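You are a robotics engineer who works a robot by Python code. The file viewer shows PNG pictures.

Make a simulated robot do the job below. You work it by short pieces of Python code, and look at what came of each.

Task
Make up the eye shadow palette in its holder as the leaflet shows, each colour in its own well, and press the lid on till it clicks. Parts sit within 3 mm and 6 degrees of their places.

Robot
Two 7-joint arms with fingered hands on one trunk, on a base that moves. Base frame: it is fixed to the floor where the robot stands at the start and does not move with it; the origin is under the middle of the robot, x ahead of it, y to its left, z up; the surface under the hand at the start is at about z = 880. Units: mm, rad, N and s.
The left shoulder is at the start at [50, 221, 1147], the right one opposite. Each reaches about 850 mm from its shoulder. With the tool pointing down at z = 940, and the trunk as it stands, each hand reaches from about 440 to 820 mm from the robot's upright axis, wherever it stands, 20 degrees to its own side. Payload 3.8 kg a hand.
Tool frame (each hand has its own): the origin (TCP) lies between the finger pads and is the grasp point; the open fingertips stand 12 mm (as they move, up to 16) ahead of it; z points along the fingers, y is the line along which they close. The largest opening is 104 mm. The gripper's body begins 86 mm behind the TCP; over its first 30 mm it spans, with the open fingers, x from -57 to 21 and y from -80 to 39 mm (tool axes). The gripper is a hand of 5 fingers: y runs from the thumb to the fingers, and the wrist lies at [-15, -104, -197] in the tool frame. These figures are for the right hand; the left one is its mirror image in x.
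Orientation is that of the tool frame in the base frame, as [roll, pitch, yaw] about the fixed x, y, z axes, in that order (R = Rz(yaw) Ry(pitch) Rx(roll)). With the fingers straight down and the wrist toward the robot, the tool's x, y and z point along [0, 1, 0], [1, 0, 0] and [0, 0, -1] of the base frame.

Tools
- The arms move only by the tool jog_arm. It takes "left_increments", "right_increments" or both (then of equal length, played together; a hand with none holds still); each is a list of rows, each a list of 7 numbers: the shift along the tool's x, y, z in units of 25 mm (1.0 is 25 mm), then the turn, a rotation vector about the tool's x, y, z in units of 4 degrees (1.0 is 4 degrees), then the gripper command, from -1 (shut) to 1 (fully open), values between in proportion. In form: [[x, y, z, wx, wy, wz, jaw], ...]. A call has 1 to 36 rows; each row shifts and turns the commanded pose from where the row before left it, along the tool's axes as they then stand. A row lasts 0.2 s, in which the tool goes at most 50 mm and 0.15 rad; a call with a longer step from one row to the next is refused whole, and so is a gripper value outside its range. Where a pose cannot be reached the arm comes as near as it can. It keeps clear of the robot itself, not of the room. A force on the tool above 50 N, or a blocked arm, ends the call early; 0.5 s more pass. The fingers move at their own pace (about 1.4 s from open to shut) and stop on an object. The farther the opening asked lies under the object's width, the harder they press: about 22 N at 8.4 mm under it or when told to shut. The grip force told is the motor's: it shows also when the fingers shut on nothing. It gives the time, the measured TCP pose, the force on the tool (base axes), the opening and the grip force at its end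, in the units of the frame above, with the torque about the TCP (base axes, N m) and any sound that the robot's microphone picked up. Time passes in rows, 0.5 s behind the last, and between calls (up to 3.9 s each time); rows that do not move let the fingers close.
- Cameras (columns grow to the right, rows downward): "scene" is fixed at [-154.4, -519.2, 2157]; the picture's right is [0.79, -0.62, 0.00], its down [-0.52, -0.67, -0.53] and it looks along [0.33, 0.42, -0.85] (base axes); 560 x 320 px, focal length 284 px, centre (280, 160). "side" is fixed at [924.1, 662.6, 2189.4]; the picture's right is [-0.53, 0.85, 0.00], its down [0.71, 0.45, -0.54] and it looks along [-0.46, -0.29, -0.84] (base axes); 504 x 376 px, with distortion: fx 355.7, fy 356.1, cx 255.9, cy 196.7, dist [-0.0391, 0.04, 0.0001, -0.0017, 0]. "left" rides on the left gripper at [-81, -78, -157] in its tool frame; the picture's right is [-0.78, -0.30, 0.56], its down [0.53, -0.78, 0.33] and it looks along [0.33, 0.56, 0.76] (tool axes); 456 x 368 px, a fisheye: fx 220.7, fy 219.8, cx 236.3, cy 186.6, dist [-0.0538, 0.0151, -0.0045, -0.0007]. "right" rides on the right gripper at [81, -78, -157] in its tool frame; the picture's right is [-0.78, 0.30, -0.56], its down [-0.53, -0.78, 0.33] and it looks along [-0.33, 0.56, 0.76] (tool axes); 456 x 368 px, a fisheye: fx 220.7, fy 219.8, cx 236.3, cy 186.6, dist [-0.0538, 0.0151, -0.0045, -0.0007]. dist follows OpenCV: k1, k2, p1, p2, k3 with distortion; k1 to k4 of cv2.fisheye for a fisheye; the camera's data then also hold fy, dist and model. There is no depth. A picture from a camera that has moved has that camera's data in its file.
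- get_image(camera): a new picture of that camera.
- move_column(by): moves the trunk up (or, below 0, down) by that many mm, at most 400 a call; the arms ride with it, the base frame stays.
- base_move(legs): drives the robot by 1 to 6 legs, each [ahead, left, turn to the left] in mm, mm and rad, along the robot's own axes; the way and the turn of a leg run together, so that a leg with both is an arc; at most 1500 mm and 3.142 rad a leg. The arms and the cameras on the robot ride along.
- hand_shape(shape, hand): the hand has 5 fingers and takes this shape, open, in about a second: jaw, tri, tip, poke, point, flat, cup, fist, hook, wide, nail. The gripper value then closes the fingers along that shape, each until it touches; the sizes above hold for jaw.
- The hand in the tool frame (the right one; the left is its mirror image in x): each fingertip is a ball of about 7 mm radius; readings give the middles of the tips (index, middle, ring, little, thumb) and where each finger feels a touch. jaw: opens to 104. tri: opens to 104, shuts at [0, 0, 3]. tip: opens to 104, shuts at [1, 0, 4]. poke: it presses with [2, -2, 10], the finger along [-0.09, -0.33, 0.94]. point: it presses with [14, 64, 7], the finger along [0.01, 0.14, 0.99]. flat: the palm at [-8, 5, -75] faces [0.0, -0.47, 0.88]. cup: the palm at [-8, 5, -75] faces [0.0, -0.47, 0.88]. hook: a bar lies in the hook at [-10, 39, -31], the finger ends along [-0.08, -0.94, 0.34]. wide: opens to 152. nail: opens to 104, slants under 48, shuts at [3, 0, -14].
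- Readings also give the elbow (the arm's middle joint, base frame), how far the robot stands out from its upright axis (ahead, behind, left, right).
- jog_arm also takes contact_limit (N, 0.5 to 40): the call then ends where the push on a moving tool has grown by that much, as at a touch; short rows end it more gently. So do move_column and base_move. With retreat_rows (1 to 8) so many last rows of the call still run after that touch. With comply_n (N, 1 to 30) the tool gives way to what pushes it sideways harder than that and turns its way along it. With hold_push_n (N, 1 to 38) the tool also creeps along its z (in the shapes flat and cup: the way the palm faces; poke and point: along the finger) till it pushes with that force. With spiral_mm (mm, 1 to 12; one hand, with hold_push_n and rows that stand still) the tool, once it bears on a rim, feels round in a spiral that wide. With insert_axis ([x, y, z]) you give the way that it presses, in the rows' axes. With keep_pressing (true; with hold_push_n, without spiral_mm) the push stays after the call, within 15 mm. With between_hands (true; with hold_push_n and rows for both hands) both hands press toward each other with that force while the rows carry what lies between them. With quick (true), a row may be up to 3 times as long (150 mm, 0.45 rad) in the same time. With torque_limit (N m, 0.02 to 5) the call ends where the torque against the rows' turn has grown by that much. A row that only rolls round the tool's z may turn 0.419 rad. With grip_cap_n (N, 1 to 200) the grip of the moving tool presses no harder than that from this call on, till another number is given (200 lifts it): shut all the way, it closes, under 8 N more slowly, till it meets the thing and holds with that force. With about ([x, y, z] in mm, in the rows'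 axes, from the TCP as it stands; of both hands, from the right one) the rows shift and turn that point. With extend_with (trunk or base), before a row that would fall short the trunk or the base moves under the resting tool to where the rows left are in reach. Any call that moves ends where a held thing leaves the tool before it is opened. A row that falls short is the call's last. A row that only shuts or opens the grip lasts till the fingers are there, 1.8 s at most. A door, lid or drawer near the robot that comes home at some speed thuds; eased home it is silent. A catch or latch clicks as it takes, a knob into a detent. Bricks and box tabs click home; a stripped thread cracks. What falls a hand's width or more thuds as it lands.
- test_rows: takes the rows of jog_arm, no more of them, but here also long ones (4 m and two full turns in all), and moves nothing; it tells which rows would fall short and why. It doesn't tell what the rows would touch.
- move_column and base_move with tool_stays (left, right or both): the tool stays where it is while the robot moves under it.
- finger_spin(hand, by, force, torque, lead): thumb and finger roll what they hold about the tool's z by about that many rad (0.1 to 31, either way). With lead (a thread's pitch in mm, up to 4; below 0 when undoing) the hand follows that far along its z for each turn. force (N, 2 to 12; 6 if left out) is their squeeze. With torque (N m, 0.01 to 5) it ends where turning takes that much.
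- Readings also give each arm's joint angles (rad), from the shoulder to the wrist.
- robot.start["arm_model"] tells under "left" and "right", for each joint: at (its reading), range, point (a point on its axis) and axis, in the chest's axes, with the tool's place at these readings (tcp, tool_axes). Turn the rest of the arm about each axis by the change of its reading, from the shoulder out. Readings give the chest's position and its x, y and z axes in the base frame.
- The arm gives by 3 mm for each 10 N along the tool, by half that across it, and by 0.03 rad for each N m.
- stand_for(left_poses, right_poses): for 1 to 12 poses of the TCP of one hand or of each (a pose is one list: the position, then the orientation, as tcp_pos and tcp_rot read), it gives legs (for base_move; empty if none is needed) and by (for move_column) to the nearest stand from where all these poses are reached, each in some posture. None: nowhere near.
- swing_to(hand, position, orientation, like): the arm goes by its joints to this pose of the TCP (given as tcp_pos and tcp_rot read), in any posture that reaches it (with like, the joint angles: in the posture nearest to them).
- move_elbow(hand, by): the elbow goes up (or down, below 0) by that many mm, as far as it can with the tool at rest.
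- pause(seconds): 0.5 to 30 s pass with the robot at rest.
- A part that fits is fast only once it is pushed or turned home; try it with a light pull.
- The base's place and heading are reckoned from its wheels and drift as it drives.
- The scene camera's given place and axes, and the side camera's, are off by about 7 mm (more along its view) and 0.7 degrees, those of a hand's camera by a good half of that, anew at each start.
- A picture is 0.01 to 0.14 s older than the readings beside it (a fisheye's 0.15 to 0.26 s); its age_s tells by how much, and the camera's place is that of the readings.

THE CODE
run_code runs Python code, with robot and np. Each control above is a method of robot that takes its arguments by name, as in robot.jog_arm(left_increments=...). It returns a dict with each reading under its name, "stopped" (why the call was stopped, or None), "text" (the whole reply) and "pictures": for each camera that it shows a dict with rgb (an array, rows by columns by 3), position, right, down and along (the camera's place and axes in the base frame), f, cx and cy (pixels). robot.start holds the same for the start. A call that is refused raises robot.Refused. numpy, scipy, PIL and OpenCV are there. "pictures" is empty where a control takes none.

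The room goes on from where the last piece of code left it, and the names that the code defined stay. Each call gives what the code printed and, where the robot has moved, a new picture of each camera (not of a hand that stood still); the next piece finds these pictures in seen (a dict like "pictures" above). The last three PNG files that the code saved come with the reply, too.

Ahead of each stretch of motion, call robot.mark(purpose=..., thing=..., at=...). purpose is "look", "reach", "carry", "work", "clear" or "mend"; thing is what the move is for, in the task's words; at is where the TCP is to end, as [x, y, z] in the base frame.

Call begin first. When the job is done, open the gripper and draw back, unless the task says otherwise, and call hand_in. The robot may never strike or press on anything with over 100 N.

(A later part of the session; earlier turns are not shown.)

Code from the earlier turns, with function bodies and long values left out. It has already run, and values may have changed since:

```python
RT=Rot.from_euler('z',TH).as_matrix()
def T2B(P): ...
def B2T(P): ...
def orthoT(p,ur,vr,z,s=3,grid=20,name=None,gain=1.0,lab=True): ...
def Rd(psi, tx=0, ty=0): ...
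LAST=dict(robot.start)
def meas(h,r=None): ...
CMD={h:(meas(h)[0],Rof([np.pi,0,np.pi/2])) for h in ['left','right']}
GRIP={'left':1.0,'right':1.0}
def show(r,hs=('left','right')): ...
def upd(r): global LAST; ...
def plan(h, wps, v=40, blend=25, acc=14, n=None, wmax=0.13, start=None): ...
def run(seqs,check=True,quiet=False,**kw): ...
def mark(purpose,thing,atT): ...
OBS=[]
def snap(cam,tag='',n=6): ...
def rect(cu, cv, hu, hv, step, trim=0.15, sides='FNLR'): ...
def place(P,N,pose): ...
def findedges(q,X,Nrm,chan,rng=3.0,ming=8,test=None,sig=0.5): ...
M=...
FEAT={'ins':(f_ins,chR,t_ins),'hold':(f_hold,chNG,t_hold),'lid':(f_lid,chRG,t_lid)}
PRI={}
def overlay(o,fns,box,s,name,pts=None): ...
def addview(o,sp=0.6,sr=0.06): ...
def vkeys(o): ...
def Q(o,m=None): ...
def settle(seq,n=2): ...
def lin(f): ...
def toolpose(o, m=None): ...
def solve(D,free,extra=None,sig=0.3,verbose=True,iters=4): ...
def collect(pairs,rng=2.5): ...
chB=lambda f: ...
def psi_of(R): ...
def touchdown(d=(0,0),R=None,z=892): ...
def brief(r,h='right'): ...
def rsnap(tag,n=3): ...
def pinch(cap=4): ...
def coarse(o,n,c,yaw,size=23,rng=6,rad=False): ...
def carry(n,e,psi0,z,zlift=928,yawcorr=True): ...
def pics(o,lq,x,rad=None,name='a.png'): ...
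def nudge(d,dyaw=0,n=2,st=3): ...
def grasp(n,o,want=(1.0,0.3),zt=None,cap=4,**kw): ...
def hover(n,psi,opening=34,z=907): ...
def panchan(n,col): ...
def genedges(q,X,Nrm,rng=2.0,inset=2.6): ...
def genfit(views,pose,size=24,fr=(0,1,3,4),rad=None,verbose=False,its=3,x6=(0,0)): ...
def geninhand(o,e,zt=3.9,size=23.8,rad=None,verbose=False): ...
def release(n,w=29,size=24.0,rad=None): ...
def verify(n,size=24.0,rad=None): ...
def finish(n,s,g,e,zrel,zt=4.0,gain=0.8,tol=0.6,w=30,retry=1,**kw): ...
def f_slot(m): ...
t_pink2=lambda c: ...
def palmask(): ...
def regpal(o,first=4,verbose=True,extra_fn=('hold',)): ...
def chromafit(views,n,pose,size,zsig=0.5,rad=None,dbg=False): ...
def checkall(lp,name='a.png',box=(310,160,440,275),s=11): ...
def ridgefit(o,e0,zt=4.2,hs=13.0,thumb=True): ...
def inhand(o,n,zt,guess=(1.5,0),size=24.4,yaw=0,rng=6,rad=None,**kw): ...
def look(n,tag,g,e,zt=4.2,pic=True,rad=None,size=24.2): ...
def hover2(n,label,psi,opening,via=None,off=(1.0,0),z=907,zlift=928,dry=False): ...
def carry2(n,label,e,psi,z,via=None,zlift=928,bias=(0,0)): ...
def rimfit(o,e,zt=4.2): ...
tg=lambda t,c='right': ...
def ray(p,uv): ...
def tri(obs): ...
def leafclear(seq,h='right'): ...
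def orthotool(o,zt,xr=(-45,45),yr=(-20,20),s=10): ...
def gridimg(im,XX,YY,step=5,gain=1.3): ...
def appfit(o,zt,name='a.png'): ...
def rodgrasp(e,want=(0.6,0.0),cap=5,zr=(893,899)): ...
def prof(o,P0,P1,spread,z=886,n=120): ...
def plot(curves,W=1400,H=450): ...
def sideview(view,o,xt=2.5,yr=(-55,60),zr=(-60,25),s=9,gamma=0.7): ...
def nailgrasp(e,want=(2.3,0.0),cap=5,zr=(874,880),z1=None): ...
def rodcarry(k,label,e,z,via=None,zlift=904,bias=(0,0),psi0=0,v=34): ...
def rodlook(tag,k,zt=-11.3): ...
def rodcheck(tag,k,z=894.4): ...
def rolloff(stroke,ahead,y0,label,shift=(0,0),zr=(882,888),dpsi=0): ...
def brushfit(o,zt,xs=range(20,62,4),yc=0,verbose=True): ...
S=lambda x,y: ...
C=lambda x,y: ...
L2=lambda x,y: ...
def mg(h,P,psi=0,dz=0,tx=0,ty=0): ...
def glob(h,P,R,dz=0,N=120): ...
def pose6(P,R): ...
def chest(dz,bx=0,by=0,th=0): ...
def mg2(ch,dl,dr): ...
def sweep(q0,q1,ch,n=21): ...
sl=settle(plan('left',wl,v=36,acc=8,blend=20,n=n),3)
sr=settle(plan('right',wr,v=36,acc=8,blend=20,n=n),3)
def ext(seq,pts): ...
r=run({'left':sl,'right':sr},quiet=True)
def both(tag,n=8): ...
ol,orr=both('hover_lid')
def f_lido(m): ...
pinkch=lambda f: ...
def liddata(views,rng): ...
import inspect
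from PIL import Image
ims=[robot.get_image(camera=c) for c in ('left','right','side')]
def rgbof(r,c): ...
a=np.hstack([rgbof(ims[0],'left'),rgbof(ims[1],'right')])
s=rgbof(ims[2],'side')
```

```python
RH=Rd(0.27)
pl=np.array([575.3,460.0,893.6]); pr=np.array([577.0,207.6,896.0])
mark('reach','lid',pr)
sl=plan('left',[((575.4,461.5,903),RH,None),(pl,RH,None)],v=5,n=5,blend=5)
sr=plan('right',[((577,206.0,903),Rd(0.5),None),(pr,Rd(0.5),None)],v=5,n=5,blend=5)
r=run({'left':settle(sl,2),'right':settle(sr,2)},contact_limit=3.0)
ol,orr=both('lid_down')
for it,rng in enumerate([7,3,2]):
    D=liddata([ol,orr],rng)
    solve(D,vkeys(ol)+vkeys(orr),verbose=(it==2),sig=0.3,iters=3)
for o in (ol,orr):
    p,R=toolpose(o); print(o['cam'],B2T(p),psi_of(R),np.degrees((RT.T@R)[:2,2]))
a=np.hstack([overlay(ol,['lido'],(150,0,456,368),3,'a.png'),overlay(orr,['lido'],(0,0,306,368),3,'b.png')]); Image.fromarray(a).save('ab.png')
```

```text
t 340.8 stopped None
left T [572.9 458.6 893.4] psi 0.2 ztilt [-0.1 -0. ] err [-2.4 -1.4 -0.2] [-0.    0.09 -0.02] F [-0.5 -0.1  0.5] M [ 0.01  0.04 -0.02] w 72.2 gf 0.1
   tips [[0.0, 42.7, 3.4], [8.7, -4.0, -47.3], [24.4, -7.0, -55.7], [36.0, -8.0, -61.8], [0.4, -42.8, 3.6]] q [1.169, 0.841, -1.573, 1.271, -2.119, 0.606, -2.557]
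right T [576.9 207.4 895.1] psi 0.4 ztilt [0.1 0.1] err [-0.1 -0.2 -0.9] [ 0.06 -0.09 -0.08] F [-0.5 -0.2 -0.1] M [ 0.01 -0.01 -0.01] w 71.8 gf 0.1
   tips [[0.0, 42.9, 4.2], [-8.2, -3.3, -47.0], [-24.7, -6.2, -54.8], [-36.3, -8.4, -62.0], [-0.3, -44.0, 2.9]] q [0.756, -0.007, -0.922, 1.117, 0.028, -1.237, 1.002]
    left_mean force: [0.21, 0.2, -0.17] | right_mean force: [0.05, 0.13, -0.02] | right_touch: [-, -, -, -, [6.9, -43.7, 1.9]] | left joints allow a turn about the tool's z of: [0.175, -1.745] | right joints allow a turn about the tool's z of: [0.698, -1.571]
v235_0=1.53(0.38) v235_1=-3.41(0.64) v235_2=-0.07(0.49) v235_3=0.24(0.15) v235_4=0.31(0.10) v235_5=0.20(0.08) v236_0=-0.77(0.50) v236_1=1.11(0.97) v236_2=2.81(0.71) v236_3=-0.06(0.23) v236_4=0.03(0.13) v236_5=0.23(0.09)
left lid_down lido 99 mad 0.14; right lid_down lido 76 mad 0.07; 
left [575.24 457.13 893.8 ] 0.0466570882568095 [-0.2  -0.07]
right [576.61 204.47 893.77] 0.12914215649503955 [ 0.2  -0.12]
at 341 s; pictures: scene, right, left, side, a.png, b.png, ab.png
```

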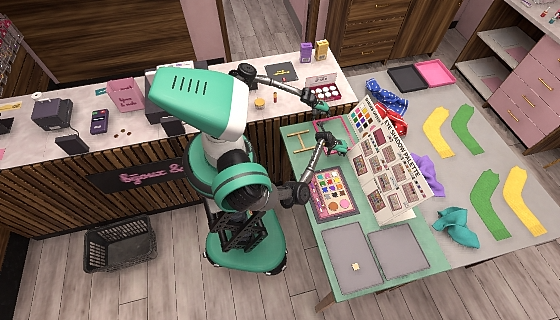

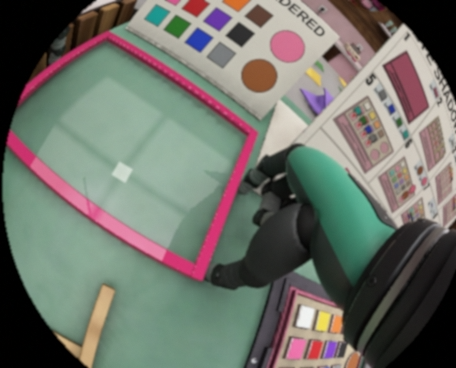

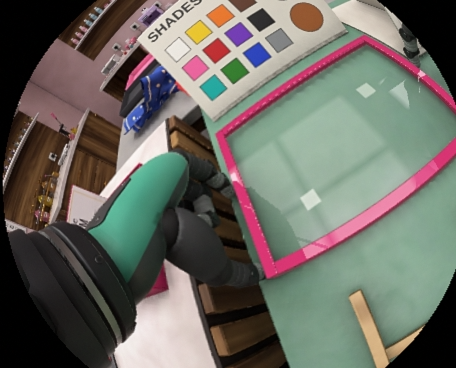

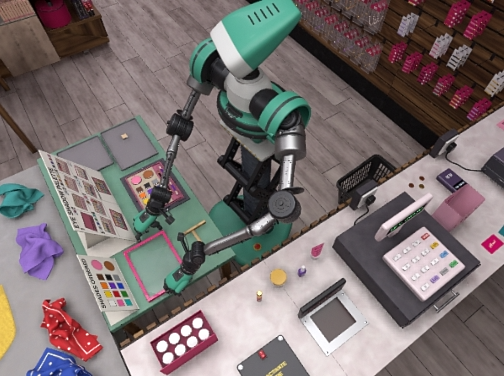

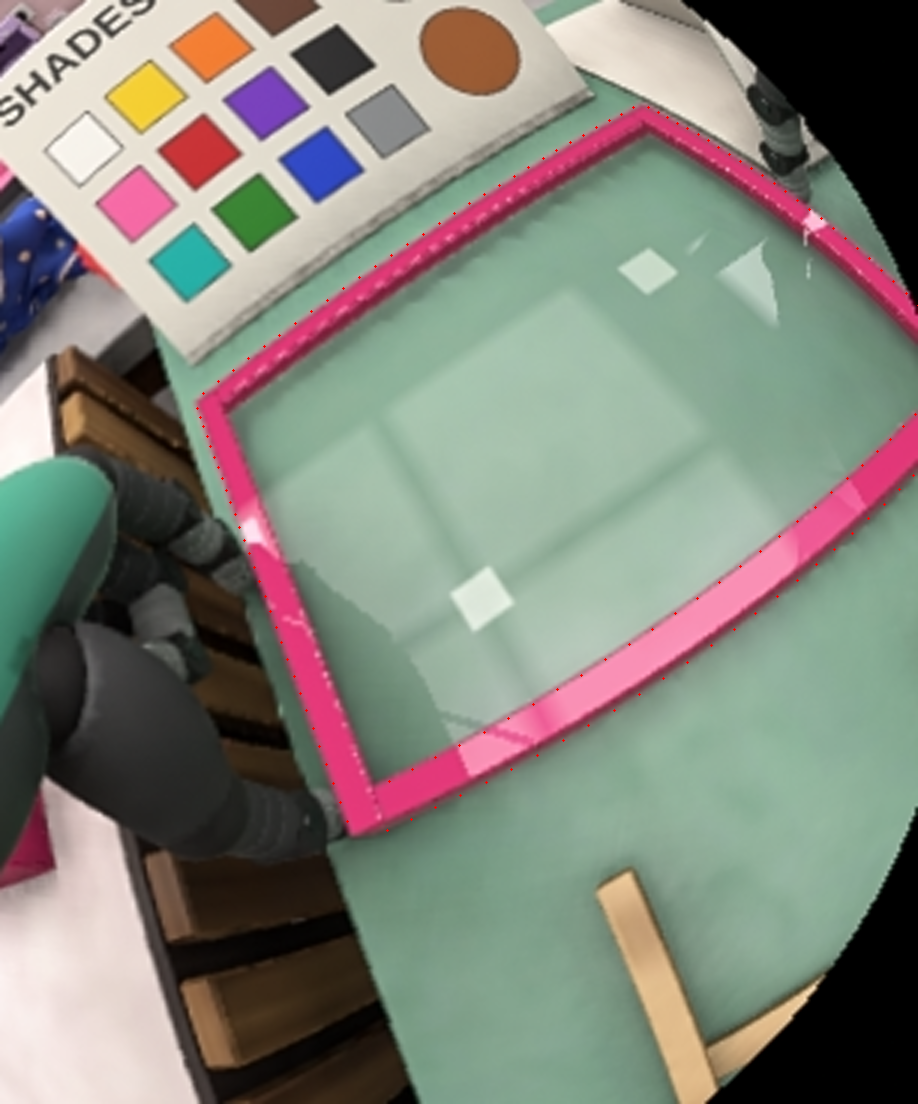

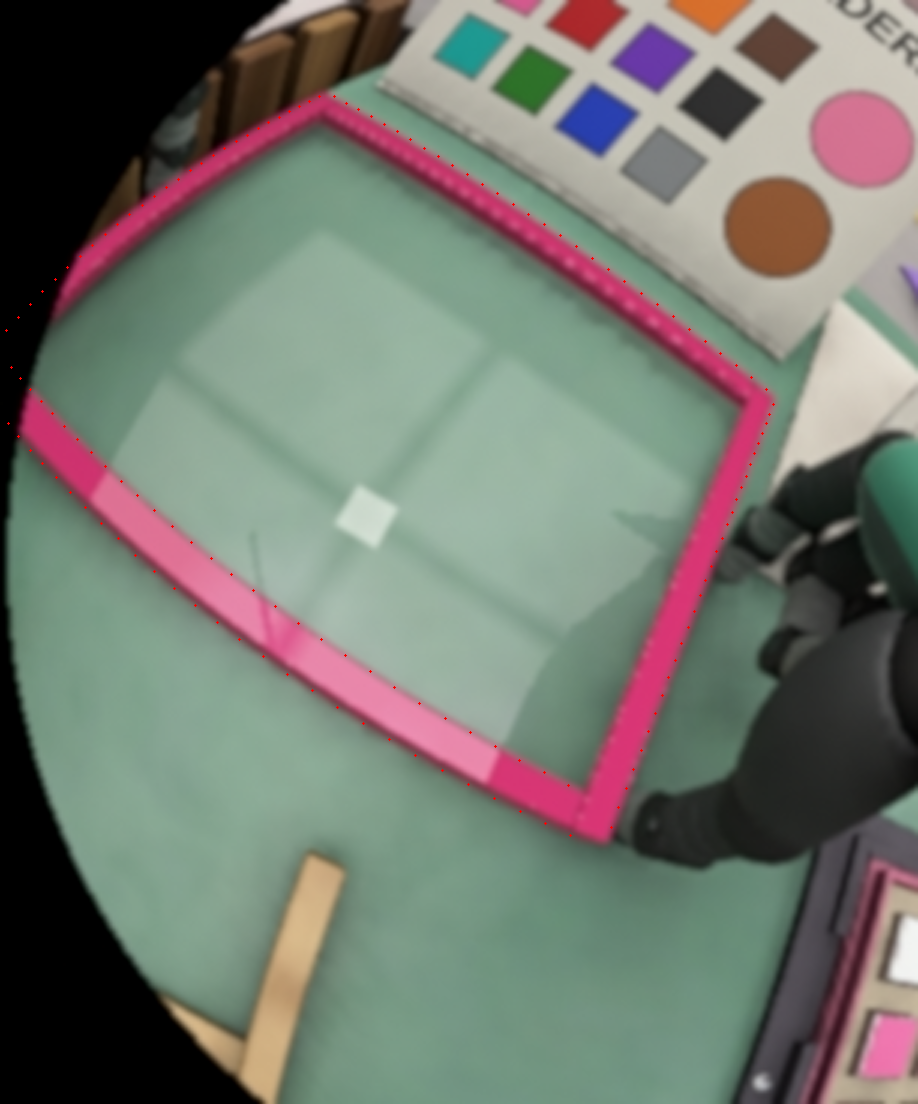

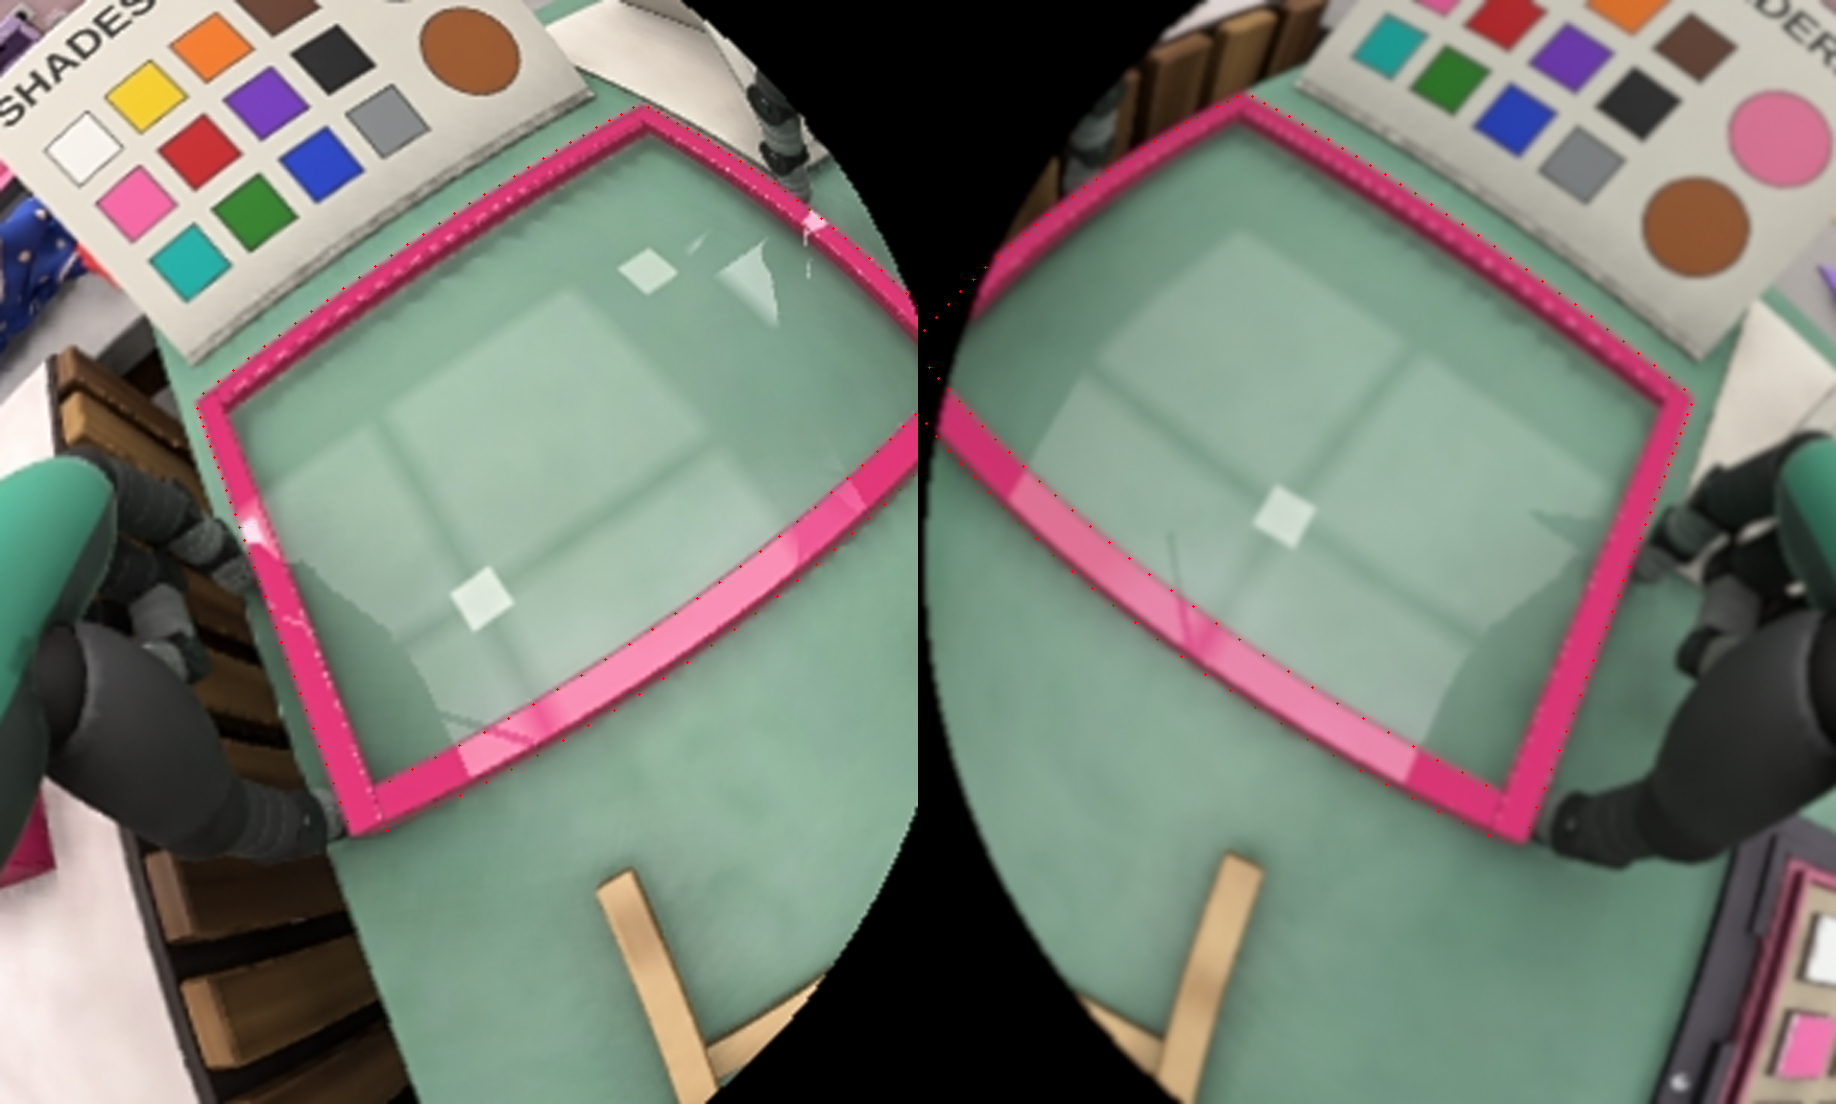

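```python
def relrows(h,ds,ws=None,g=None):
    R=CMD[h][1]; out=[]
    for i,d in enumerate(ds):
        w=np.zeros(3) if ws is None else np.array(ws[i],float)
        out.append([float(x) for x in np.r_[R.T@T2B(np.array(d,float))/25, R.T@T2B(w)/4, GRIP[h] if g is None else g]])
    return out
def two(dl,dr=None,wl=None,wr=None,g=None,**kw):
    dr=dl if dr is None else dr; wr=wl if wr is None else wr
    r=upd(robot.jog_arm(left_increments=relrows('left',dl,wl,g),right_increments=relrows('right',dr,wr,g),**kw))
    for h in ('left','right'):
        CMD[h]=(meas(h)[0],CMD[h][1])
        if g is not None: GRIP[h]=g
    show(r); return r
Z=[0,0,0]
mark('reach','lid',(576.9,207.5,893.9))
r=two([[0,-1.6,-1.3]],[[0,0,-1.2]])
mid=B2T(meas('left')[0]-meas('right')[0])/2+np.array([34,0,-6.0])
ab=[float(x) for x in CMD['right'][1].T@T2B(mid)]; print(ab)
r=two([Z]*8,between_hands=True,hold_push_n=8,about=ab)
```

```text
t 341.3 stopped None
left T [572.3 456.9 893.6] psi 0.4 ztilt [-0.1  0.2] err [0. 0. 0.] [0.17 0.09 0.09] F [-0.7  0.8  1. ] M [ 0.02  0.01 -0.02] w 72.3 gf 0.1
   tips [[0.0, 42.7, 3.4], [8.7, -4.0, -47.3], [24.4, -7.0, -55.7], [36.0, -8.0, -61.8], [0.8, -43.7, 3.5]] q [1.168, 0.836, -1.574, 1.267, -2.124, 0.606, -2.552]
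right T [575.8 205.8 893.6] psi 0.4 ztilt [0.1 0.1] err [0. 0. 0.] [ 0.06 -0.09 -0.08] F [ 0.3 -1.1  0.2] M [-0.    0.01  0.01] w 71.8 gf 0.1
   tips [[0.0, 42.9, 4.2], [-8.2, -3.3, -47.0], [-24.7, -6.2, -54.8], [-36.3, -8.4, -62.0], [-0.3, -44.0, 2.9]] q [0.756, -0.009, -0.922, 1.112, 0.026, -1.234, 1.002]
    left_touch: [[-6.6, 43.9, -1.6], -, -, -, [-6.8, -44.2, 1.3]] | left joints allow a turn about the tool's z of: [0.175, -1.745] | right joints allow a turn about the tool's z of: [0.698, -1.571]
[125.26349067331802, 33.32753933080074, 6.0]
t 343.4 stopped None
left T [573.1 454.5 892.5] psi 0.6 ztilt [-0.   0.2] err [0. 0. 0.] [0.17 0.04 0.38] F [0.  7.9 1.1] M [-0.01 -0.01  0.08] w 64.9 gf 2.9
   tips [[1.7, 38.8, 3.7], [8.3, -3.6, -49.7], [24.6, -6.9, -58.3], [36.6, -8.3, -64.0], [3.0, -38.9, 2.9]] q [1.168, 0.836, -1.573, 1.274, -2.143, 0.614, -2.529]
right T [576.2 208.2 893.8] psi 0.2 ztilt [ 0.1 -0.5] err [0. 0. 0.] [-0.52 -0.09 -0.25] F [-0.3 -8.9  1.9] M [-0.01  0.03  0.03] w 72.0 gf 0.1
   tips [[0.0, 42.9, 4.2], [-8.2, -3.3, -47.0], [-24.7, -6.2, -54.8], [-36.3, -8.4, -62.0], [-0.5, -44.3, 3.0]] q [0.761, -0.023, -0.923, 1.093, 0.021, -1.236, 1.005]
    left_mean force: [2.83, 5.93, 0.88] | left_touch: [[-4.3, 41.1, -2.4], -, -, -, [-4.3, -39.8, -0.2]] | right_mean force: [-3.04, -5.83, 0.6] | right_touch: [[6.3, 44.4, 0.3], -, -, -, [5.2, -45.3, 0.8]] | left joints allow a turn about the tool's z of: [0.175, -1.745] | right joints allow a turn about the tool's z of: [0.698, -1.571]
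at 343 s; pictures: scene, left, side
```

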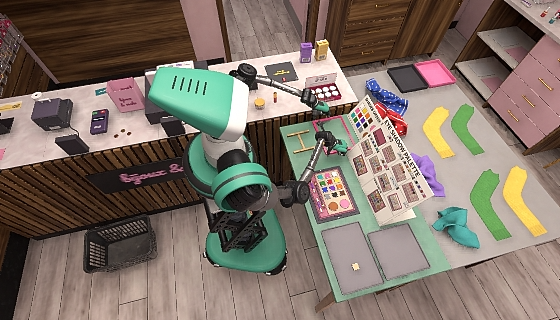

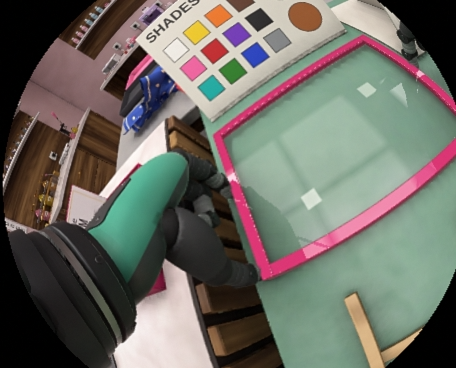

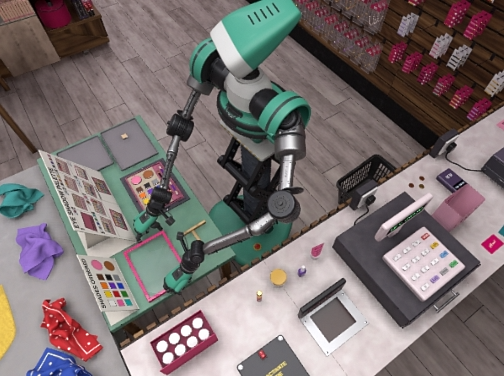

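```python
mark('carry','lid',(566,208.2,923.8))
ds=[[0,0,1.5],[0,0,3],[0,0,5],[-1,0,6.5],[-2.5,0,6.5],[-3.5,0,4.5],[-3,0,3],Z,Z]
r=two(ds,between_hands=True,hold_push_n=8,about=ab)
ol,orr=both('lid_up')
a=np.hstack([ol['rgb'],orr['rgb']]); Image.fromarray(a).resize((1824,736),Image.LANCZOS).save('hands.png')
```

```text
t 345.7 stopped None
left T [563.2 454.7 919.3] psi 0.7 ztilt [-0.4  0.2] err [0. 0. 0.] [0.23 0.44 0.38] F [ 0.4  5.  -1.3] M [ 0.01 -0.01  0.01] w 66.5 gf 0.7
   tips [[1.3, 40.5, 4.3], [8.5, -3.7, -48.2], [24.5, -5.7, -56.4], [35.8, -8.0, -62.7], [2.3, -41.4, 3.4]] q [1.201, 0.908, -1.56, 1.393, -2.15, 0.677, -2.503]
right T [565.3 209.5 921.6] psi 0.2 ztilt [ 0.  -0.5] err [0. 0. 0.] [-0.52 -0.04 -0.25] F [-0.4 -5.8  0.3] M [ 0.02  0.01 -0.1 ] w 71.3 gf 3.5
   tips [[-0.5, 39.0, 4.0], [-9.4, -4.3, -50.4], [-25.8, -7.5, -57.1], [-36.5, -7.3, -63.7], [-2.6, -41.7, 2.6]] q [0.754, 0.002, -0.909, 1.218, 0.028, -1.335, 0.99]
    left_mean force: [3.62, 6.44, -0.7] | left_touch: [[-3.8, 43.6, -1.1], -, -, -, [-3.4, -42.4, 0.4]] | right_mean force: [-3.67, -6.5, -0.1] | right_touch: [[4.2, 40.0, 1.0], -, -, -, [4.0, -42.1, 1.3]] | left joints allow a turn about the tool's z of: [0.175, -1.92] | right joints allow a turn about the tool's z of: [0.698, -1.745]
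at 346 s; pictures: scene, right, left, side, hands.png
```

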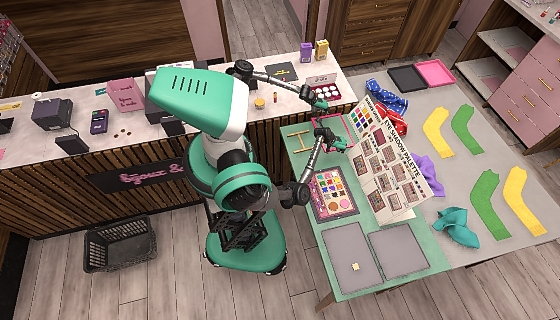

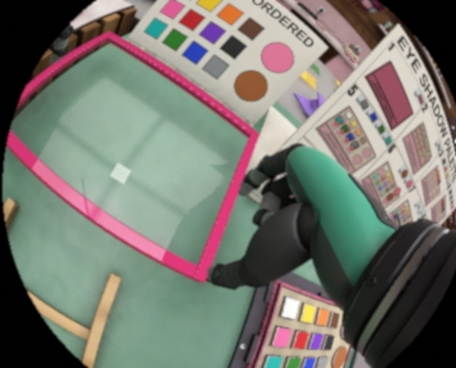

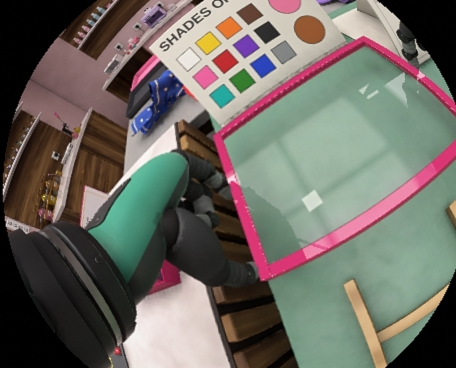

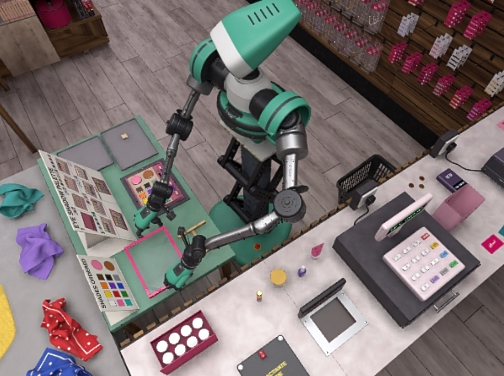

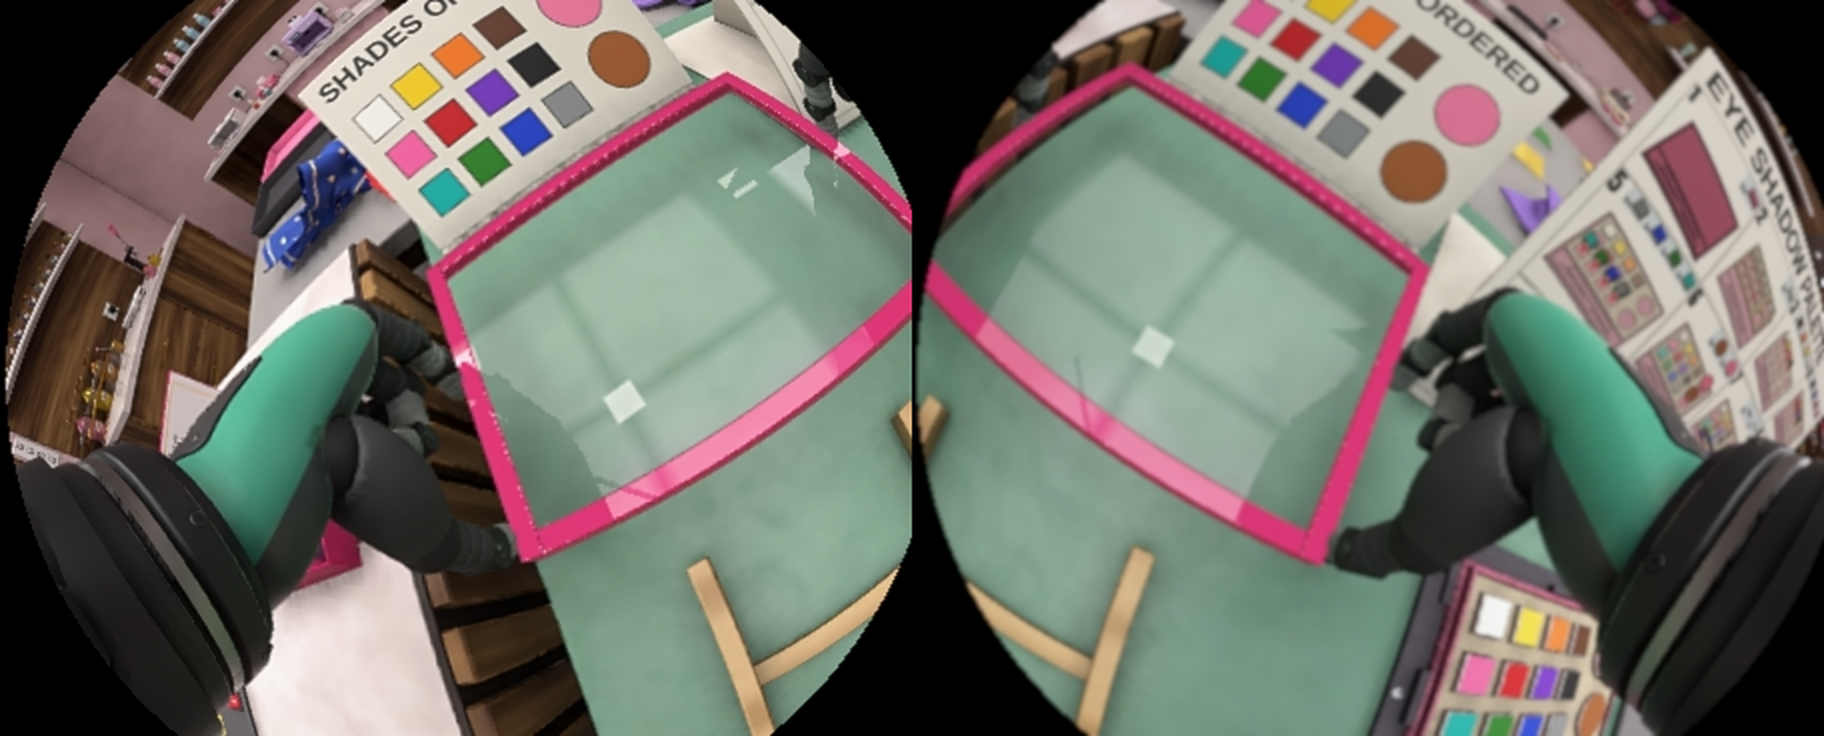

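```python
import copy
def lidrel(ol,orr,guess,first=7,verbose=True):
    M['lu'],M['lv'],M['lz'],M['lyaw']=guess
    vs=[]
    for o in (ol,orr):
        x=dict(o); OBS.append(x); x['id']=len(OBS)-1; addview(x,1.5,0.1)
        for k in range(6): PRI['v%d_%d'%(x['id'],k)]=(0,8.0 if k<3 else 1.5)
        vs.append(x)
    for it,rng in enumerate([first,4,2,2]):
        D=liddata(vs,rng)
        solve(D,vkeys(vs[0])+vkeys(vs[1]),verbose=(it==3 and verbose),sig=0.3,iters=3)
    for o in vs:
        p,R=toolpose(o); print(o['cam'],'TCP rel. lid top centre',B2T(p)-np.array(guess[:3]),'psi',round(psi_of(R),2),'tilt',np.degrees((RT.T@R)[:2,2]))
    return vs
vs=lidrel(ol,orr,(600,330.3,919.5,0))
a=np.hstack([overlay(vs[0],['lido'],(170,10,456,320),3,'a.png'),overlay(vs[1],['lido'],(0,10,286,320),3,'b.png')]); Image.fromarray(a).save('ab.png')
import os; os.remove('a.png'); os.remove('b.png')
```

```text
v239_0=3.66(0.82) v239_1=-1.58(0.67) v239_2=-0.41(0.47) v239_3=0.35(0.16) v239_4=-0.59(0.16) v239_5=-0.07(0.09) v240_0=1.18(0.47) v240_1=1.43(1.00) v240_2=2.82(0.73) v240_3=0.25(0.23) v240_4=0.12(0.13) v240_5=0.03(0.10)
left lid_up lido 71 mad 0.19; right lid_up lido 76 mad 0.14; 
left TCP rel. lid top centre [-35.03 122.24   1.06] psi 0.79 tilt [0.2  0.62]
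right TCP rel. lid top centre [ -33.1  -123.06    1.63] psi 0.13 tilt [ 0.22 -0.37]
at 346 s; pictures: ab.png
```

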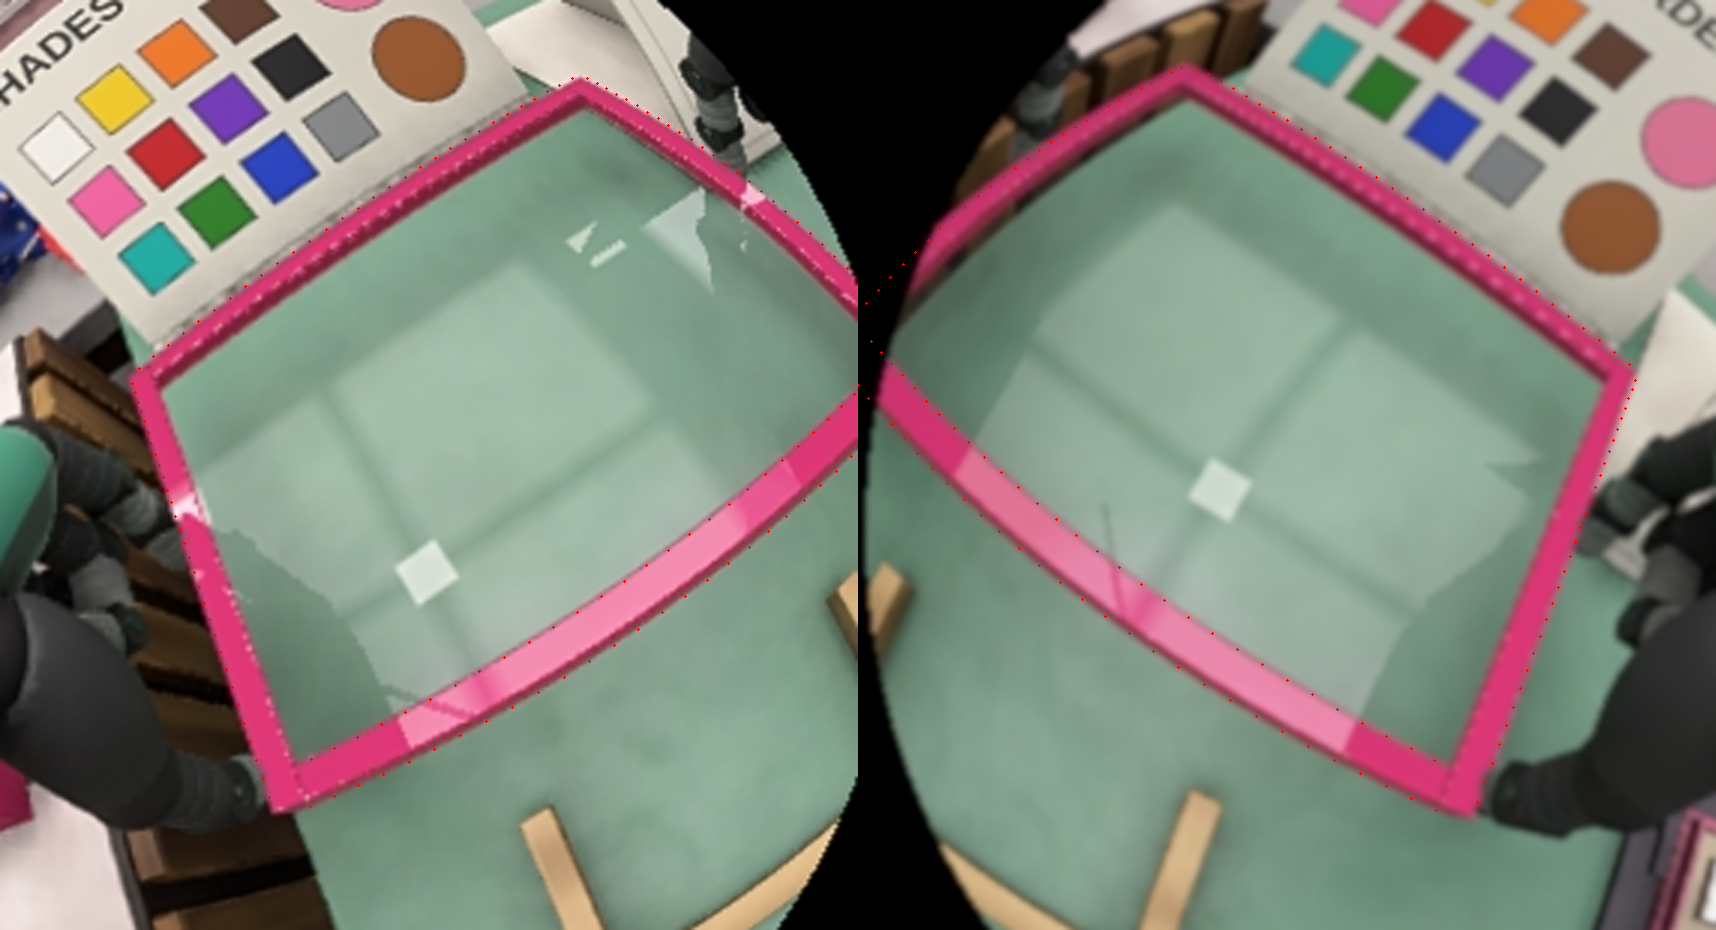

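```python
from scipy.interpolate import CubicSpline
t=np.linspace(0,1,800)[:,None]
P0,P1,P2,P3=np.array([0,0,0.]),np.array([-120,0,10.]),np.array([-137,-60,12.]),np.array([-137,-335.4,0.])
B=(1-t)**3*P0+3*(1-t)**2*t*P1+3*(1-t)*t**2*P2+t**3*P3
L=np.r_[0,np.cumsum(np.linalg.norm(np.diff(B,axis=0),axis=1))]
n=28; sp=np.minimum(np.minimum((np.arange(n)+1)*4.0,(n-np.arange(n))*3.0),19); si=np.cumsum(sp)/sp.sum()*L[-1]
Pp=np.stack([np.interp(si,L,B[:,k]) for k in range(3)],1); ds=np.diff(np.vstack([P0,Pp]),axis=0)
# leaflet clearance of the lid's far right corner
for p in Pp[:10]: print(np.round(p,1),'corner u %.0f v %.0f'%(687.5+p[0],212.8+p[1]),'leaflet u %.0f'%(632+0.57*(907+p[2]-880)))
print(L[-1],np.linalg.norm(ds,axis=1).max())
print(robot.test_rows(left_increments=relrows('left',ds),right_increments=relrows('right',ds))['text'])
```

```text
[-3.7 -0.   0.3] corner u 684 v 213 leaflet u 648
[-11.1  -0.2   0.9] corner u 676 v 213 leaflet u 648
[-22.3  -0.8   1.9] corner u 665 v 212 leaflet u 648
[-37.   -2.5   3.1] corner u 650 v 210 leaflet u 649
[-54.2  -6.4   4.5] corner u 633 v 206 leaflet u 650
[-70.6 -12.9   5.8] corner u 617 v 200 leaflet u 651
[-85.3 -22.6   6.9] corner u 602 v 190 leaflet u 651
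[-97.6 -35.4   7.6] corner u 590 v 177 leaflet u 652
[-107.1  -50.3    8.1] corner u 580 v 163 leaflet u 652
[-114.3  -66.4    8.3] corner u 573 v 146 leaflet u 652
414.66607582386087 17.704818732421646
every row is in reach
left fingertips at the last pose, as now bent (base frame): [[475.0, -83.0, 918.0], [437.0, -58.0, 970.0], [441.0, -43.0, 979.0], [444.0, -32.0, 985.0], [400.0, -49.0, 919.0]]
right fingertips at the last pose, as now bent (base frame): [[377.0, -301.0, 920.0], [334.0, -291.0, 974.0], [325.0, -305.0, 982.0], [319.0, -314.0, 988.0], [302.0, -270.0, 921.0]]
at 346 s; pictures: scene, side
```

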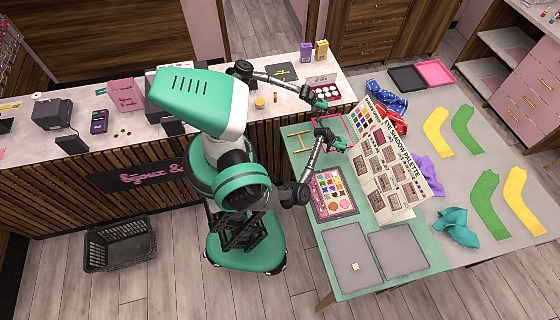

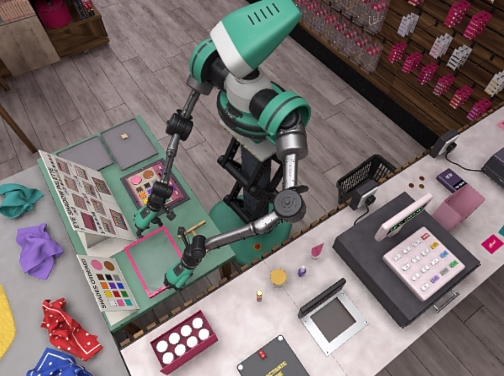

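```python
mark('carry','lid',(428.3,-126,921.6))
r=two(list(ds)+[Z]*3,between_hands=True,hold_push_n=9,about=ab)
ol,orr=both('lid_over')
a=np.hstack([ol['rgb'],orr['rgb']]); Image.fromarray(a).resize((1824,736),Image.LANCZOS).save('hands.png')
```

```text
t 348.9 stopped stopped in row 14 (left hand): the held thing left the tool; the commanded pose is now the measured one
left T [441.  363.1 930. ] psi 0.2 ztilt [-0.1 -0.1] err [0. 0. 0.] [-0.06  0.09 -0.02] F [0.4 0.1 1. ] M [-0.01  0.03  0.03] w 69.1 gf 0.0
   tips [[0.5, 43.2, 3.4], [8.6, -3.9, -47.0], [24.9, -7.0, -56.2], [35.3, -8.4, -62.7], [-0.6, -44.0, 2.3]] q [1.073, 1.11, -1.538, 2.014, -2.569, 0.918, -2.021]
right T [442.  111.8 933.1] psi 0.5 ztilt [ 0.  -0.2] err [0. 0. 0.] [-0.17 -0.04 -0.02] F [0.1 0.7 1.1] M [-0.04 -0.02  0.02] w 73.9 gf 0.0
   tips [[0.1, 42.2, 3.3], [-10.0, -3.5, -46.9], [-25.3, -6.9, -55.8], [-37.4, -8.0, -61.9], [-0.1, -44.6, 2.0]] q [0.391, 0.386, -0.878, 1.972, -0.017, -1.566, 1.031]
    left joints allow a turn about the tool's z of: [0.524, -5.585] | right joints allow a turn about the tool's z of: [1.047, -4.189] | stopped in row 14 (left hand): the held thing left the tool; the commanded pose is now the measured one
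at 349 s; pictures: scene, right, left, side, hands.png
```

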